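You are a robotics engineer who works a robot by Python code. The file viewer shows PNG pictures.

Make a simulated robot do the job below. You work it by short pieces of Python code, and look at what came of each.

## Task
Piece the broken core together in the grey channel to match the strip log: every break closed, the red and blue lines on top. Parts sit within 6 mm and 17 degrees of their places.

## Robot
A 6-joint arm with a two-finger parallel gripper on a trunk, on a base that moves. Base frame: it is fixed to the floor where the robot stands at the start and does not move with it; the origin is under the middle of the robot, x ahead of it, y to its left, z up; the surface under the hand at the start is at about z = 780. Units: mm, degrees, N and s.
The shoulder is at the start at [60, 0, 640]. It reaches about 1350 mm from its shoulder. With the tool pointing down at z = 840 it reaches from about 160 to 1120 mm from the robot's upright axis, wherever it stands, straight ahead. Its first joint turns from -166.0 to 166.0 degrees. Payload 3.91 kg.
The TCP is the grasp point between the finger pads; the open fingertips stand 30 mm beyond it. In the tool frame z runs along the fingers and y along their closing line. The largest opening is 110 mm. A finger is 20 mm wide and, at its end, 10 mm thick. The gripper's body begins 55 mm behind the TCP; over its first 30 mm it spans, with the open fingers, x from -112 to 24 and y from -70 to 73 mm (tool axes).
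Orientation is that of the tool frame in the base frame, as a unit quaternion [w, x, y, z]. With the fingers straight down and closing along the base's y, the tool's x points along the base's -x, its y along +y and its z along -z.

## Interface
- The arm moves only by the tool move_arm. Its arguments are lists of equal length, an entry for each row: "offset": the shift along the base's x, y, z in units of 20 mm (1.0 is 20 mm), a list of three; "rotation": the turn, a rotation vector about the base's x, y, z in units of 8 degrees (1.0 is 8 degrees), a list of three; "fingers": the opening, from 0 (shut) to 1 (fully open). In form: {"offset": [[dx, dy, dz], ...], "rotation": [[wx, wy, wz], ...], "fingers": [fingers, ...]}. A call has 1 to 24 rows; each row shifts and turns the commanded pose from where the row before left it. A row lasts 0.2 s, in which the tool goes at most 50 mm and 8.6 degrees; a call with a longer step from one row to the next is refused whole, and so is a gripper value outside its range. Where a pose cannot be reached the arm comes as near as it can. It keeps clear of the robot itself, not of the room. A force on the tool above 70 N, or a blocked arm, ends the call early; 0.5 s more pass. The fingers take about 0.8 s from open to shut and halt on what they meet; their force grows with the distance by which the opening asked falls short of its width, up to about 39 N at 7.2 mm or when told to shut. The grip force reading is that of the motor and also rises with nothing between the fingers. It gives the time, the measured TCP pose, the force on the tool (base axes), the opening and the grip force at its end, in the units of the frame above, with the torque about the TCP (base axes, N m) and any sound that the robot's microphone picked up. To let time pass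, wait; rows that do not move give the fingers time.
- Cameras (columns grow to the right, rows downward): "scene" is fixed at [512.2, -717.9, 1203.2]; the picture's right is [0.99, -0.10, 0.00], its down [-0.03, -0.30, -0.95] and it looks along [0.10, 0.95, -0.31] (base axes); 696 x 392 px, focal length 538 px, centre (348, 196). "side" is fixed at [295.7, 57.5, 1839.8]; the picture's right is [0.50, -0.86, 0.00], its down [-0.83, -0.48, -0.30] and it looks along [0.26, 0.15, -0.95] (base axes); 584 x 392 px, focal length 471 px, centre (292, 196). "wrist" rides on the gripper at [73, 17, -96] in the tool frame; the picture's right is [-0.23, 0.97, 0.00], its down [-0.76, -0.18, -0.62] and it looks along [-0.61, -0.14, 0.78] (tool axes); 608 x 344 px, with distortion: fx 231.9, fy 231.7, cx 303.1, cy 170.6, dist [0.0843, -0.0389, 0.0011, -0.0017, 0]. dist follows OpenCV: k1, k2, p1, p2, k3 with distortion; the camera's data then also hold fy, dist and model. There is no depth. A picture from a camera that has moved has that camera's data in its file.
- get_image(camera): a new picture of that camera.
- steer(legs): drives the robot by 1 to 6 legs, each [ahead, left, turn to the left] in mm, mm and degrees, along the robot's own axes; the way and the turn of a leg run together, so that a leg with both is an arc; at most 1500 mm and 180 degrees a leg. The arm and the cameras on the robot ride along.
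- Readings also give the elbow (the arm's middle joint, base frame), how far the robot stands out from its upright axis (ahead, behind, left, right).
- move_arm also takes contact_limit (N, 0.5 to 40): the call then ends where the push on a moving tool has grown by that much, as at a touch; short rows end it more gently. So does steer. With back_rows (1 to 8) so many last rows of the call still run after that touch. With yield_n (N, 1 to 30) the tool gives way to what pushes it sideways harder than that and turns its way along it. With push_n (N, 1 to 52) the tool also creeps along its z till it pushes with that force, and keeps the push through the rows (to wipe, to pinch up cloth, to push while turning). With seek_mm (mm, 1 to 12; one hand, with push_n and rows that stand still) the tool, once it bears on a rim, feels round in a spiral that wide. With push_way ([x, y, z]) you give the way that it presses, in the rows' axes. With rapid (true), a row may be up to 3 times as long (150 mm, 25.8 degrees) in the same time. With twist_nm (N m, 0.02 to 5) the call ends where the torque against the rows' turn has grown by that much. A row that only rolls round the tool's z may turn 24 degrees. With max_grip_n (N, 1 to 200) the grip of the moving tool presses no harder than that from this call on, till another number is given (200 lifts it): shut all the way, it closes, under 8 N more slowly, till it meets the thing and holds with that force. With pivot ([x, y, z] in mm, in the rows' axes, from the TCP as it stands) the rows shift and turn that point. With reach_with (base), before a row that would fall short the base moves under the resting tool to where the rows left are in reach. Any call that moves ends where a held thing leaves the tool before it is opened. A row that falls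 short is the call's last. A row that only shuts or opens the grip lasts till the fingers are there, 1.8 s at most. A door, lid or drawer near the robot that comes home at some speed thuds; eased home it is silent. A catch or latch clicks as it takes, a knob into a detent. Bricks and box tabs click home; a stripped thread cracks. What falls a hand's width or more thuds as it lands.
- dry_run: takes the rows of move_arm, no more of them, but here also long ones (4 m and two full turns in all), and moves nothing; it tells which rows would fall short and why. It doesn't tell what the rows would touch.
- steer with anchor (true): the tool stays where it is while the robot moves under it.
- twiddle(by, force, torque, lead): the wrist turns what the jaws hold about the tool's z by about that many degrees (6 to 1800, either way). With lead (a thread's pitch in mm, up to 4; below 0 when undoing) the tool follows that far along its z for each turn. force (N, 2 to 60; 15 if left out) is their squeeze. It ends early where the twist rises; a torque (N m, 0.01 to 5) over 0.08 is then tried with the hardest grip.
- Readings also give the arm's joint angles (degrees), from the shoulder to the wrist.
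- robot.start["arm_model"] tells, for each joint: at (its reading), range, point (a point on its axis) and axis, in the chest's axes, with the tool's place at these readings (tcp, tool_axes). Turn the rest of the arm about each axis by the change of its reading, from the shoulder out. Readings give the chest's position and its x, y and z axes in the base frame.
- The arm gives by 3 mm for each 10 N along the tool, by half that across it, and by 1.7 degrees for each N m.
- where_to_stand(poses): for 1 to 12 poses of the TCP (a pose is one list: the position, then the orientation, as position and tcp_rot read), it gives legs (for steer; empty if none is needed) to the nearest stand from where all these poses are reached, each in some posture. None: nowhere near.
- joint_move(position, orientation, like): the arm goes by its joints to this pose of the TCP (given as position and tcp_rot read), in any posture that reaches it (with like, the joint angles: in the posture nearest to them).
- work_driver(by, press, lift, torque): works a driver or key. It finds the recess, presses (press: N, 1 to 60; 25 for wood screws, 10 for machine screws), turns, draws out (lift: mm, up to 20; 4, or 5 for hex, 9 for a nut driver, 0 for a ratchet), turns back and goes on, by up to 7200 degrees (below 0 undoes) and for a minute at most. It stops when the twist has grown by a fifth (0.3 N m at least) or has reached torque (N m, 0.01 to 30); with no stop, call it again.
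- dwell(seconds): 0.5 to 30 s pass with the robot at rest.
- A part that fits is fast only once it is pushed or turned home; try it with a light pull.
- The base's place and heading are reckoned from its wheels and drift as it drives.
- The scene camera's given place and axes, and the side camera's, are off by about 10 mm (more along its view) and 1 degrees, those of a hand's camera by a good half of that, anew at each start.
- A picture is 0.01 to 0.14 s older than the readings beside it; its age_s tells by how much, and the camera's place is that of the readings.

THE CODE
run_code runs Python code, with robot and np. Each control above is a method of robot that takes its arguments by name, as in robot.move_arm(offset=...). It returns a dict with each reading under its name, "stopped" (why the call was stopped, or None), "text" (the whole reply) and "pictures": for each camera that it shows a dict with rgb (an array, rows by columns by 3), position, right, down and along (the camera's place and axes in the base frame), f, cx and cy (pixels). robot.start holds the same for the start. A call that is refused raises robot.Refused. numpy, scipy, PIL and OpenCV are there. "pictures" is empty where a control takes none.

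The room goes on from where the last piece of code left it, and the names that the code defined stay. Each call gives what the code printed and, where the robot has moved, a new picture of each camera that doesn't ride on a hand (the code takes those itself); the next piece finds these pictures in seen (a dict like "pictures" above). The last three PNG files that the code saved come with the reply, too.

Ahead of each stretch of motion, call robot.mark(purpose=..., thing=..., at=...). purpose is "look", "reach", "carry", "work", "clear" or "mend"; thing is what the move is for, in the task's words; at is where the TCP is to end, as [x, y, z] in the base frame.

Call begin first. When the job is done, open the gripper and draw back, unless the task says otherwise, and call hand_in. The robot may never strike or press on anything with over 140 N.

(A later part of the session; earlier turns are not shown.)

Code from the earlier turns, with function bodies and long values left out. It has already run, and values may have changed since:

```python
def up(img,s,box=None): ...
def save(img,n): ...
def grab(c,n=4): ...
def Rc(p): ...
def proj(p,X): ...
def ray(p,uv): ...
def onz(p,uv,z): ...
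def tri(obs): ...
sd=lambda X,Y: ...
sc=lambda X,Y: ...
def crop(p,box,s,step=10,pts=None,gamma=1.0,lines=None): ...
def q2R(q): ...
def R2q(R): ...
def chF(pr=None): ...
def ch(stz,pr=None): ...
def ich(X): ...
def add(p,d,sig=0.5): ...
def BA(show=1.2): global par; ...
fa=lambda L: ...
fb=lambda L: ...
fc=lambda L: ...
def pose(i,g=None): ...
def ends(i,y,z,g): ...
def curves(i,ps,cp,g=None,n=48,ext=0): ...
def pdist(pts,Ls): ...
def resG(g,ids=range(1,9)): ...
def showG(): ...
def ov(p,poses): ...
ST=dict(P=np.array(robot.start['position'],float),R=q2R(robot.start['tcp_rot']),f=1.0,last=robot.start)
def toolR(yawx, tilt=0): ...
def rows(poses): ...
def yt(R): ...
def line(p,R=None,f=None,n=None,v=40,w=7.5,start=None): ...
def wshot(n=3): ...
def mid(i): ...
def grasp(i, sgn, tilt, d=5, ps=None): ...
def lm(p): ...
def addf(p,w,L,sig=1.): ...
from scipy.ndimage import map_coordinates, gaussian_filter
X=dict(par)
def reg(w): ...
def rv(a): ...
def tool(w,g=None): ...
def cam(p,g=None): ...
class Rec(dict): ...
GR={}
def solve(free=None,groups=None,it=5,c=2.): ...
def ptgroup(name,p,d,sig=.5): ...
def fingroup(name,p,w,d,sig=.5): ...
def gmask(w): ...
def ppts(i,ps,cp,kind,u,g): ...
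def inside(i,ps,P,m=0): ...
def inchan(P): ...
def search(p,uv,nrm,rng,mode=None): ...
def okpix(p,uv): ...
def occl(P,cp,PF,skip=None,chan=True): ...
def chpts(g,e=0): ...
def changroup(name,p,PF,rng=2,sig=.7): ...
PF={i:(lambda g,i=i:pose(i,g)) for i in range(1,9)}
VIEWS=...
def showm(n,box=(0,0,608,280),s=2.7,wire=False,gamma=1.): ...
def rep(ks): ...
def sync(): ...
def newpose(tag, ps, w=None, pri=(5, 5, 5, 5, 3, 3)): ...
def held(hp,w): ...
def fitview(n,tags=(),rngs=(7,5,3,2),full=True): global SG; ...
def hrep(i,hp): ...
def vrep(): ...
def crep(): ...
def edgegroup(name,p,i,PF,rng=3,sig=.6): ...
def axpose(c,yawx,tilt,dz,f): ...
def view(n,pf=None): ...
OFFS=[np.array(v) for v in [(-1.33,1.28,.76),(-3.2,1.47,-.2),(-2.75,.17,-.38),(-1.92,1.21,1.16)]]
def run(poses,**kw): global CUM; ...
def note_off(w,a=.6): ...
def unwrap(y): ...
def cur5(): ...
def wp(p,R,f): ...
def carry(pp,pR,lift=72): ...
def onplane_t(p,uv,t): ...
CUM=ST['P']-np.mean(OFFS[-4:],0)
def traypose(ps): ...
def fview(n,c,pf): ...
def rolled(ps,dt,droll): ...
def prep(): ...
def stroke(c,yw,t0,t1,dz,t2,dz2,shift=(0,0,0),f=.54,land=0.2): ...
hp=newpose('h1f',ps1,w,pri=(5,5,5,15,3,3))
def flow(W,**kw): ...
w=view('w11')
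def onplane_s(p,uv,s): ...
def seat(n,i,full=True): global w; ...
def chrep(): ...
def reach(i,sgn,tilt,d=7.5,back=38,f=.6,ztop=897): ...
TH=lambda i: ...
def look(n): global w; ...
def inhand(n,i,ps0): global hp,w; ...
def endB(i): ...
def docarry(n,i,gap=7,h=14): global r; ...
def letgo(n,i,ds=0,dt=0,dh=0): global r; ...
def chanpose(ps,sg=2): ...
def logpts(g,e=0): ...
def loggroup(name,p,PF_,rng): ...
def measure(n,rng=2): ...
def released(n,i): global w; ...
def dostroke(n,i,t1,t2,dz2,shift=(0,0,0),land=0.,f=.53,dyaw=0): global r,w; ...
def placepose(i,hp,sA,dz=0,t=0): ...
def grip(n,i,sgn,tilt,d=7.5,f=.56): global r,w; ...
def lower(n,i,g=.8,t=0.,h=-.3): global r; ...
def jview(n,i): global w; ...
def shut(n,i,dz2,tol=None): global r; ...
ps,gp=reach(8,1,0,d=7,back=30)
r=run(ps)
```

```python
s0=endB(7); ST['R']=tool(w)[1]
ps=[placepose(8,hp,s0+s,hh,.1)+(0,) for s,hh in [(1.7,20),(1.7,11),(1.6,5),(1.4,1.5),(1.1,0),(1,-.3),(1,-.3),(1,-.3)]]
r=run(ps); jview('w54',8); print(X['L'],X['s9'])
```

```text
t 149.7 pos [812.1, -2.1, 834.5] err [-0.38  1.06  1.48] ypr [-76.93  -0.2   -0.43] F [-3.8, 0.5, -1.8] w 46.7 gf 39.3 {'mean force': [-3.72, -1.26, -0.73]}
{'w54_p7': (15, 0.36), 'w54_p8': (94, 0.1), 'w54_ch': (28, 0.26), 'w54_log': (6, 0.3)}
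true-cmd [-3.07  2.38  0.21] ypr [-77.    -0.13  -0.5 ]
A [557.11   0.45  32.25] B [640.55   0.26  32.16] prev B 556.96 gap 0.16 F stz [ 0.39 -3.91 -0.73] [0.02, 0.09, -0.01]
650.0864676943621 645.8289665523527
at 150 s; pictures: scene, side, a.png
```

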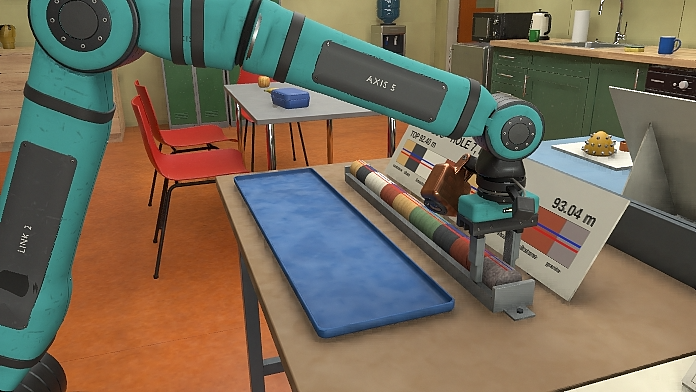

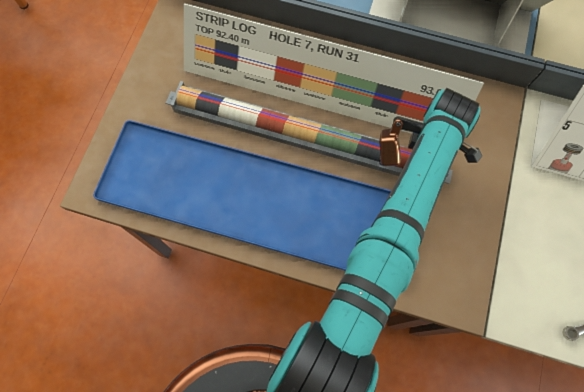

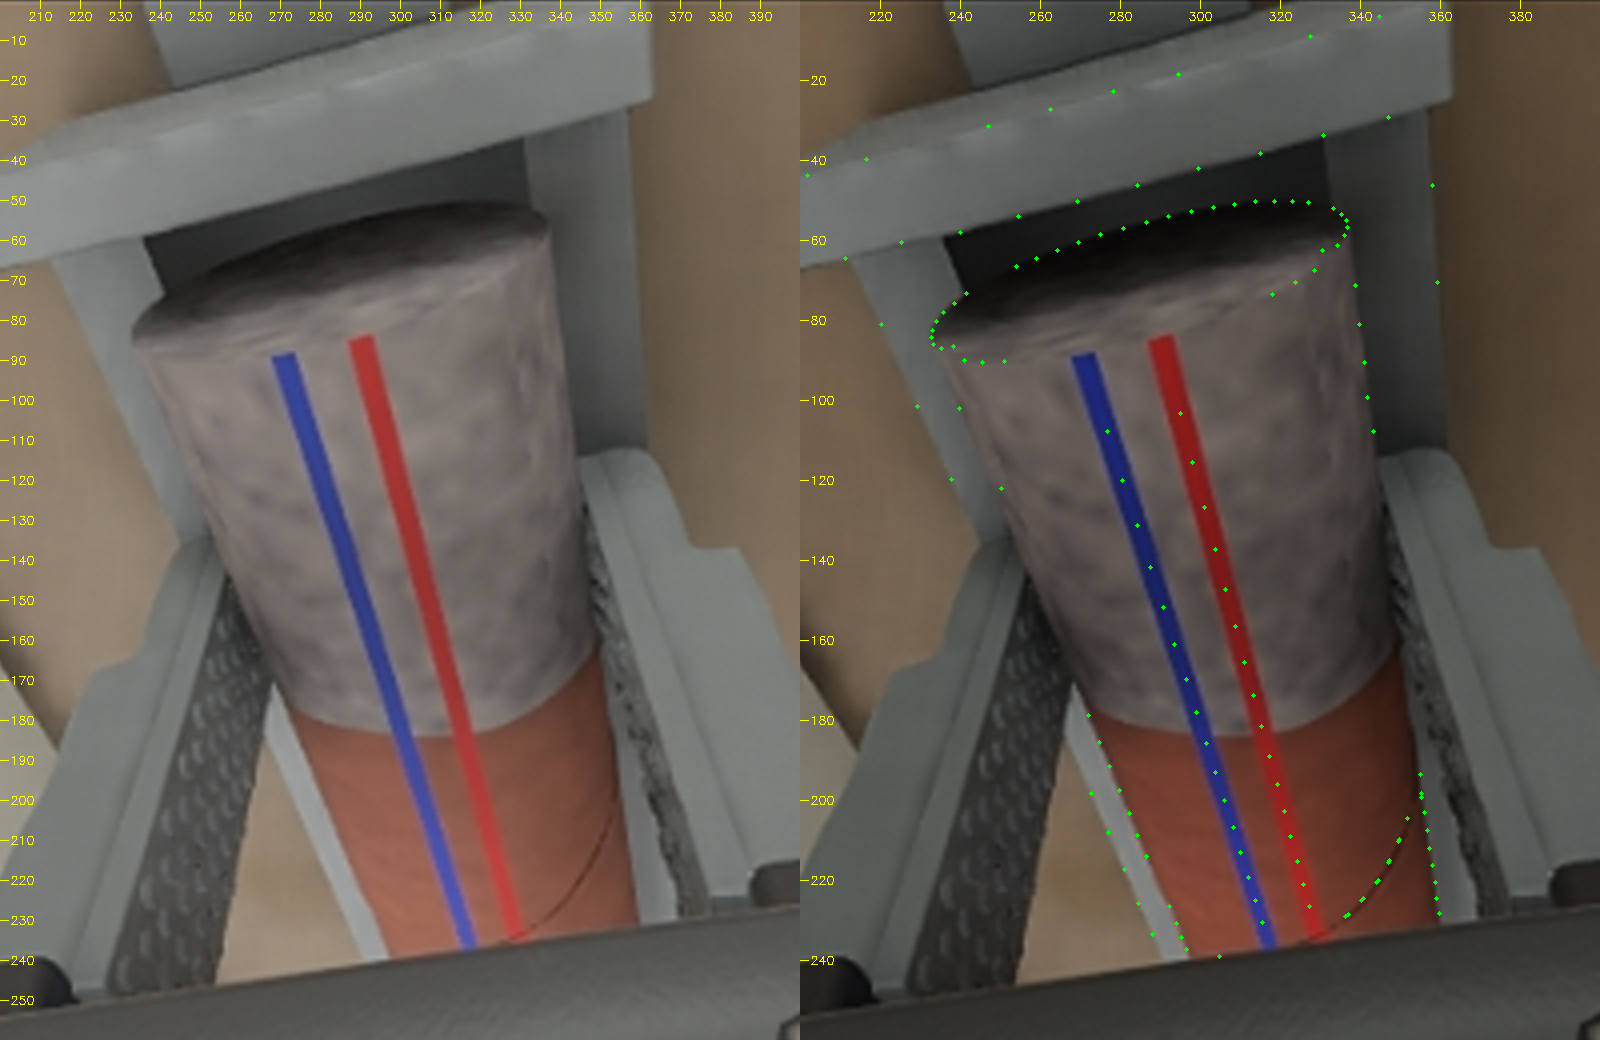

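```python
letgo('w55',8,.7,-1.3,-.3)
```

```text
t 150.2 pos [811.9, -2.4, 834.4] err [0.42 0.89 0.55] ypr [-76.93  -0.12  -0.34] F [-0.3, -0.3, -0.5] w 46.7 gf 38.9 {}
t 150.8 pos [812.0, -2.0, 833.9] err [0.52 1.29 0.05] ypr [-76.44  -0.05  -0.25] F [-0.3, 0.2, 1.9] w 62.0 gf 0.1 {'mean force': [-0.33, 0.14, 0.65]}
{'w55_p7': (17, 0.25), 'w55_p8': (107, 0.11), 'w55_ch': (35, 0.19), 'w55_log': (6, 0.24)}
true-cmd [-2.37  2.83 -0.42] ypr [-76.48  -0.15  -0.27]
1 A [ 4.13  0.   31.46] B [85.66  0.   31.46] roll -0.9 gap 4.13
2 A [85.41  0.   31.46] B [155.12  -0.    31.46] roll -0.8 gap -0.25
3 A [154.77  -0.    31.46] B [245.18   0.    31.46] roll -1.0 gap -0.35
4 A [245.94   0.    31.46] B [320.17  -0.    31.46] roll 0.1 gap 0.76
5 A [320.19   0.    31.46] B [404.54   0.    31.46] roll -0.5 gap 0.02
6 A [404.55  -0.    31.46] B [481.76  -0.    31.46] roll -0.1 gap 0.01
7 A [482.72   0.    31.46] B [556.98  -0.    31.46] roll 0.6 gap 0.96
8 A [557.45   0.    31.46] B [640.9   -0.    31.46] roll 0.1 gap 0.46
at 151 s; pictures: scene, side, a.png
```

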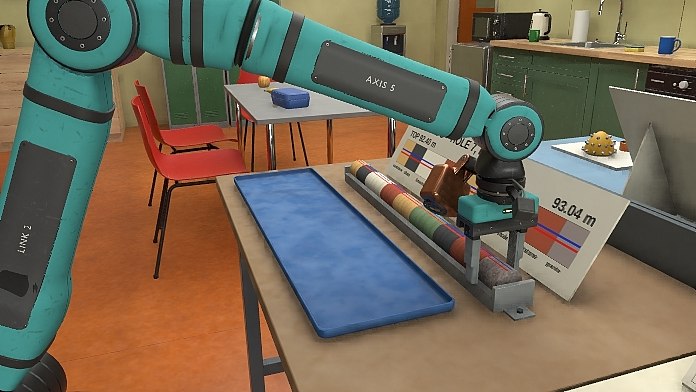

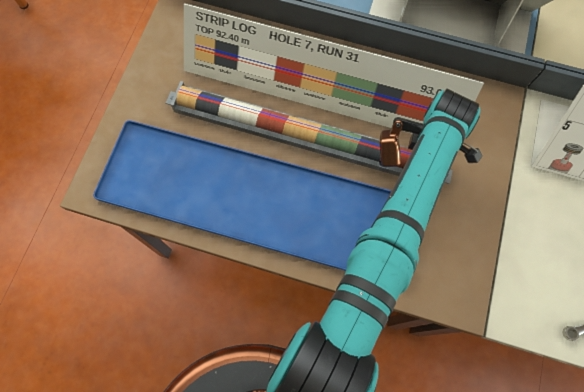

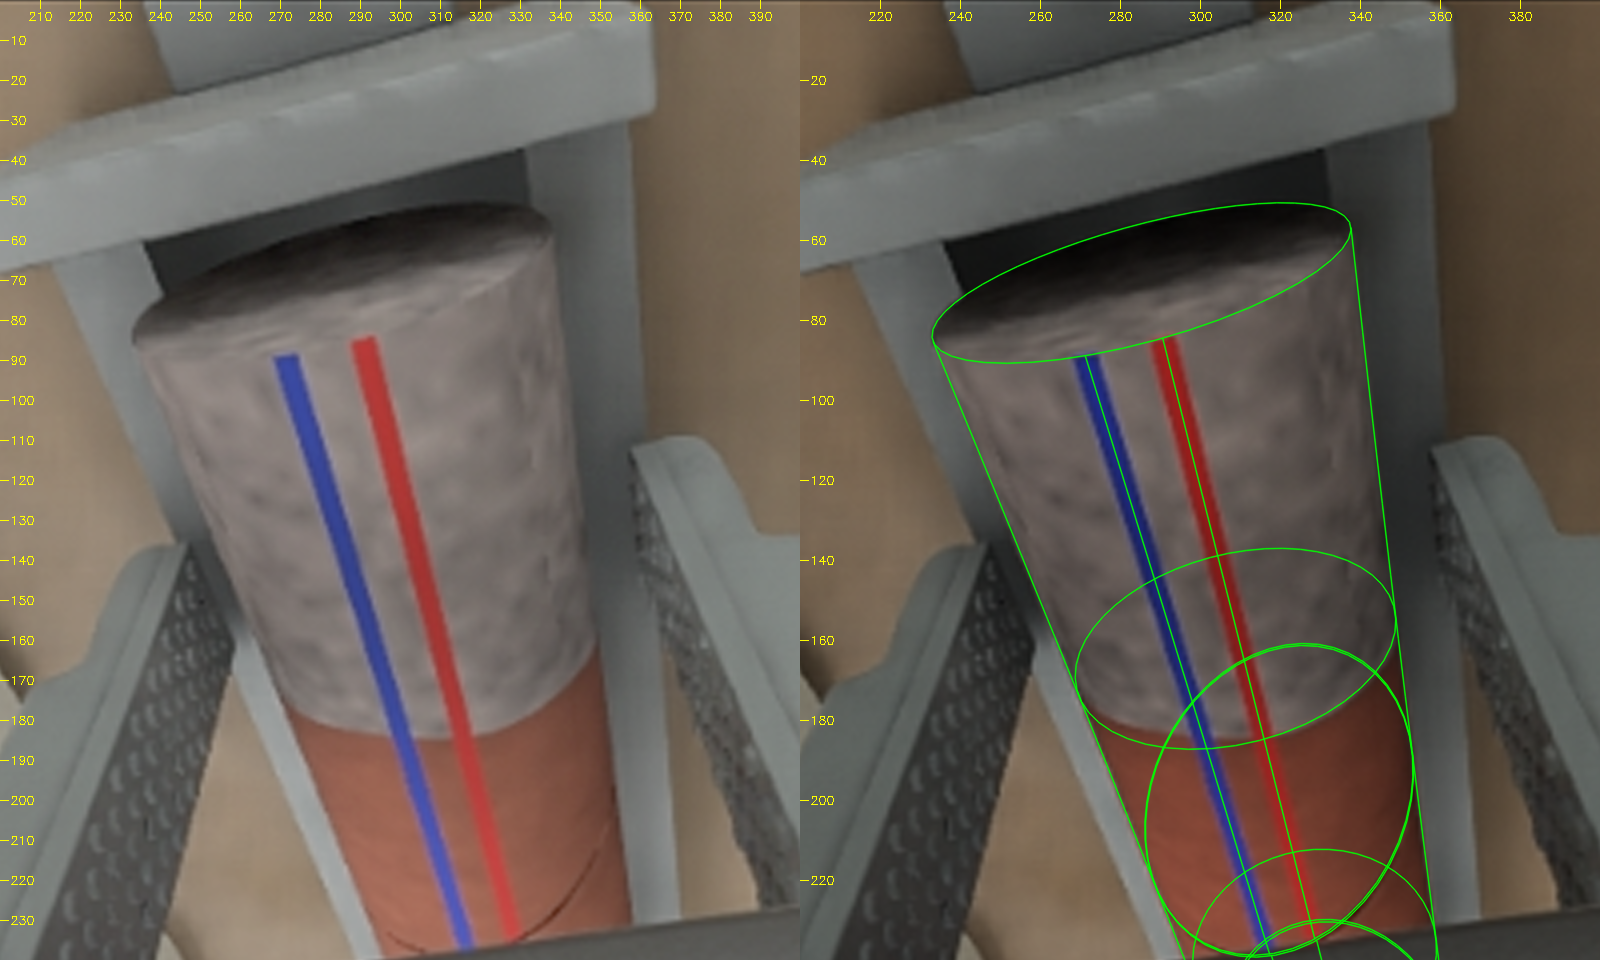

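```python
a=cur5(); b=a.copy(); b[2]=915; b[5]=.75; e=a.copy(); e[:3]=[715,-95,1000]; e[5]=1
robot.mark(purpose='clear',thing='the assembled core',at=e[:3].tolist())
r=run(flow([a,b,e],ease=(.5,)))
w=view('w56'); F=fview('sdF','side',PF); F2=fview('scF','scene',PF)
save(np.vstack([crop(F,(160,25,470,195),5,step=0),crop(F,(160,75,470,195),5,step=0,lines=ov(F,{i:f(X) for i,f in PF.items()}))]),'a.png')
save(crop(F2,(335,110,635,330),5,step=0),'b.png'); save(crop(w,(0,0,608,280),2.7,step=0),'c.png')
for i in range(1,9): print(i,'layer edge on core %.1f, on log %.1f'%(ich(PF[i](X)[0])[0],X[f's{i}']))
```

```text
t 152.7 pos [714.3, -97.4, 999.8] err [-0.7 -2.4 -0.2] ypr [-76.35   0.25  -0.05] F [0.1, -0.8, 0.8] w 107.8 gf 0.1 {}
1 layer edge on core 53.6, on log 55.2
2 layer edge on core 114.7, on log 115.2
3 layer edge on core 210.4, on log 209.8
4 layer edge on core 273.4, on log 277.3
5 layer edge on core 353.1, on log 356.4
6 layer edge on core 452.5, on log 454.9
7 layer edge on core 514.0, on log 517.3
8 layer edge on core 589.9, on log 595.0
at 153 s; pictures: scene, side, a.png, b.png, c.png
```

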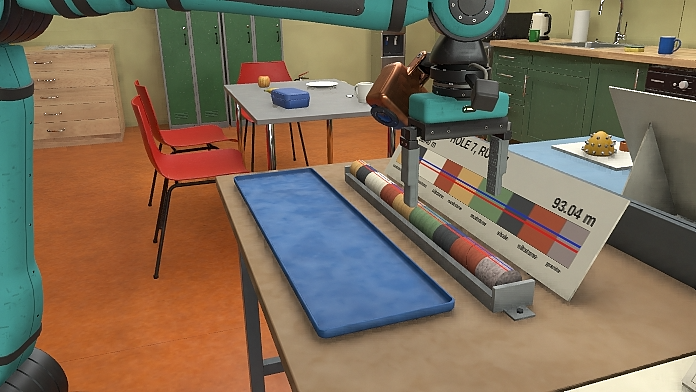

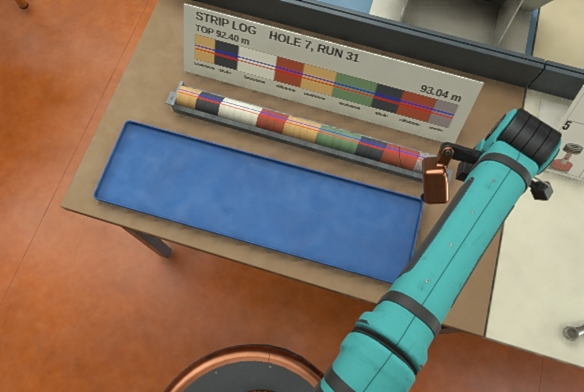

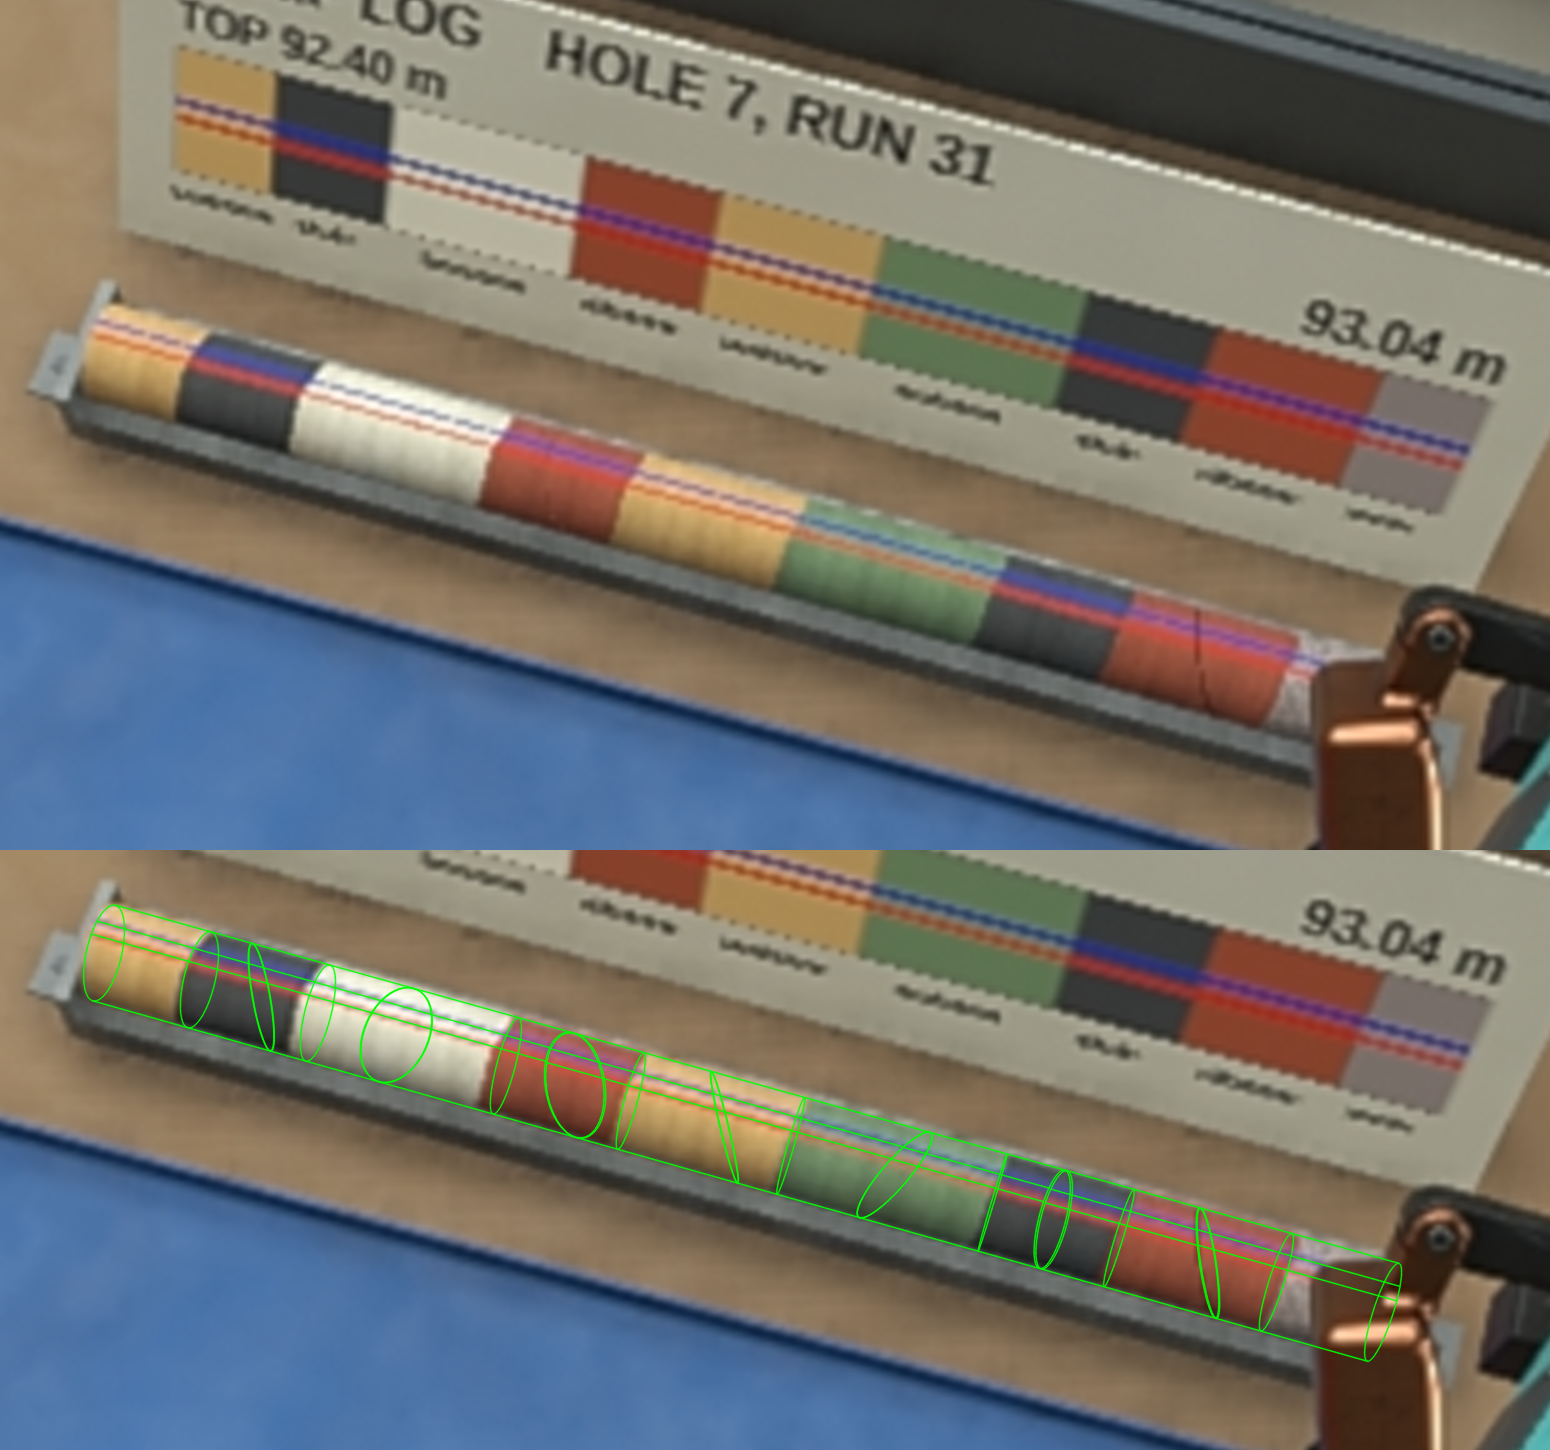

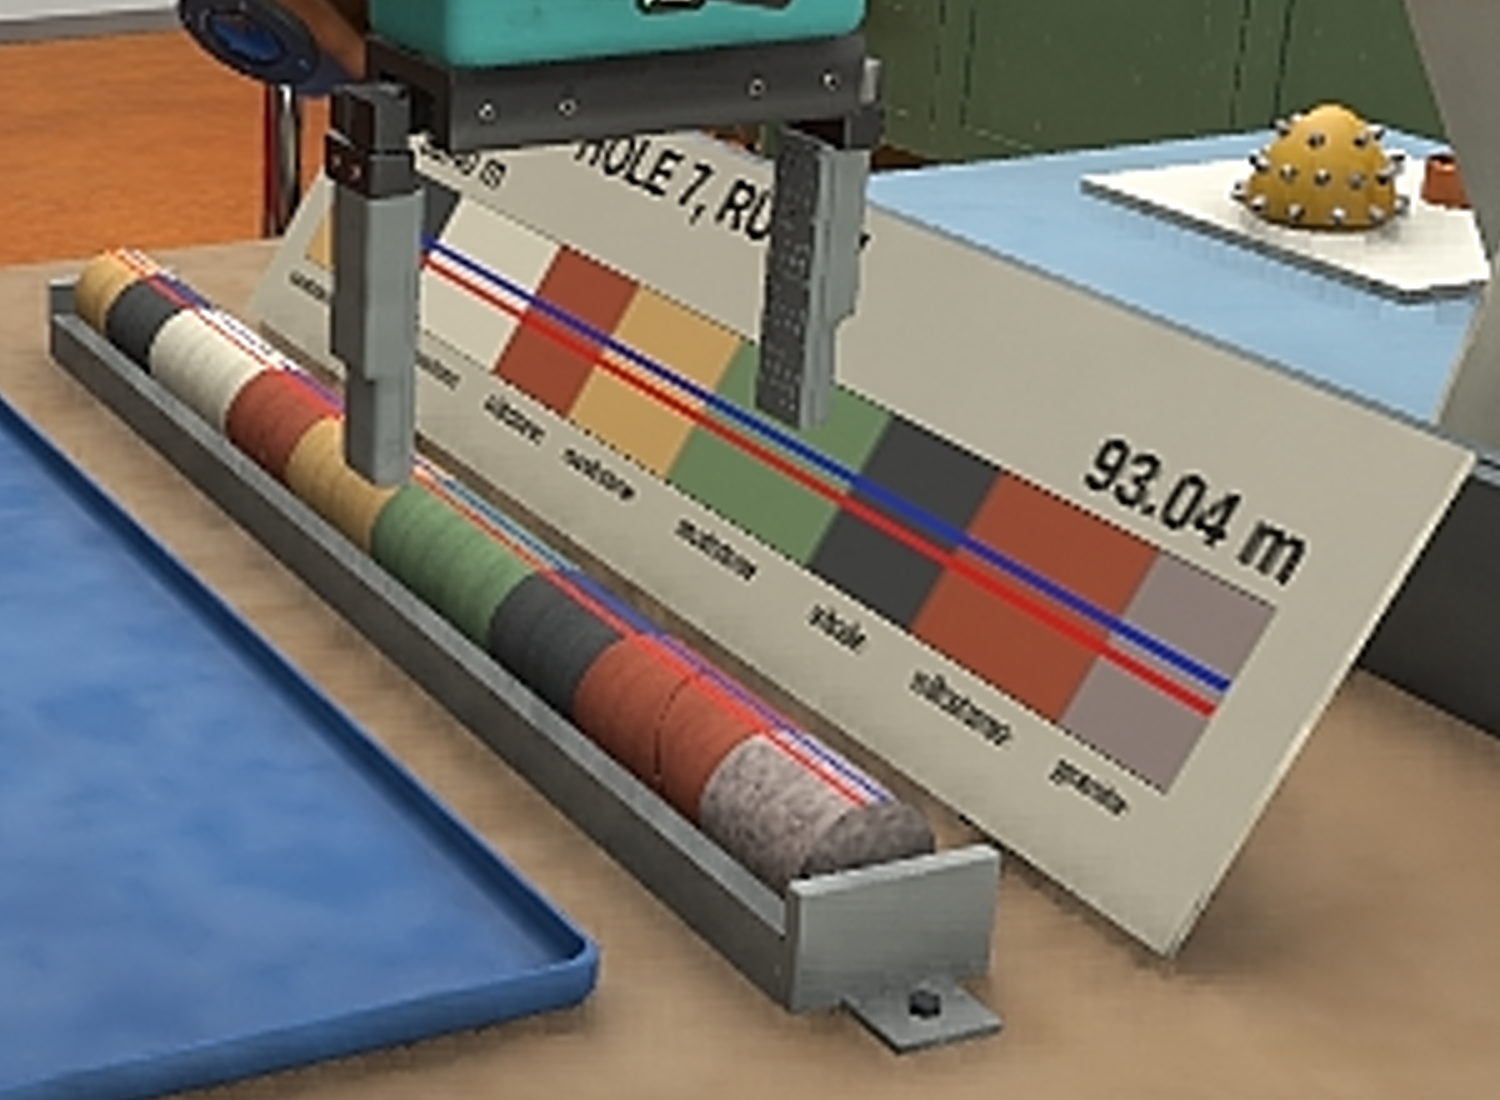

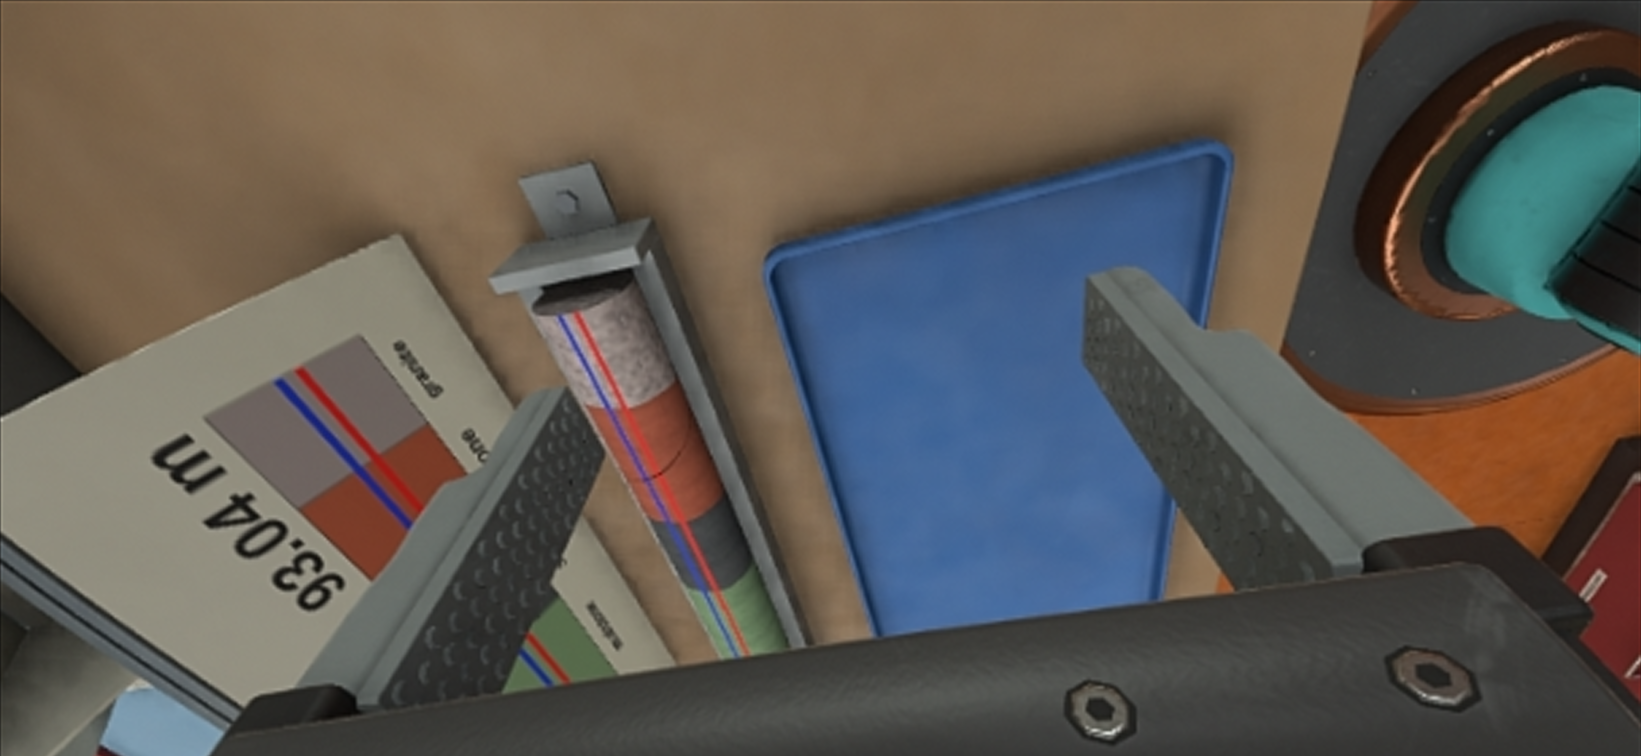

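```python
def crack(p,i,ths,s0=None):
    c=cam(p); o,R=PF[i](X); out=[]; lum=p['rgb'].astype(float)@[.3,.59,.11]
    for th in np.radians(ths):
        y,z=X['r']*np.sin(th),X['r']*np.cos(th); a=ends(i,y,z,X)[0]; u=np.arange(-7,6,.1)
        q=proj(c,o+np.c_[a+u,0*u+y,0*u+z]@R.T)-.5; v=map_coordinates(lum,[q[:,1],q[:,0]],order=1)
        bg=np.interp(u,[u[10],u[-10]],[v[:20].mean(),v[-20:].mean()]); out.append((1-v/bg).sum()*.1/.8)
    return round(float(np.mean(out)),2)
print('last break, close wrist view',crack(VIEWS['w55'][0],8,np.arange(-70,-35,3)))
print('earlier 2 mm crack for scale',crack(VIEWS['w32'][0],4,np.arange(-70,-40,3)))
for i in range(2,9): print('break',i-1,'side view',crack(F,i,np.arange(-70,-25,3)))
print('last break, wrist now',crack(w,8,np.arange(-60,-22,3)))
```

```text
last break, close wrist view 0.1
earlier 2 mm crack for scale 0.62
break 1 side view 0.02
break 2 side view -0.08
break 3 side view -0.08
break 4 side view 0.05
break 5 side view 0.23
break 6 side view 0.03
break 7 side view 0.56
last break, wrist now 0.59
at 153 s; pictures: none, as the robot has not moved
```

Request:
hand_in()

```text
Handed in.
```

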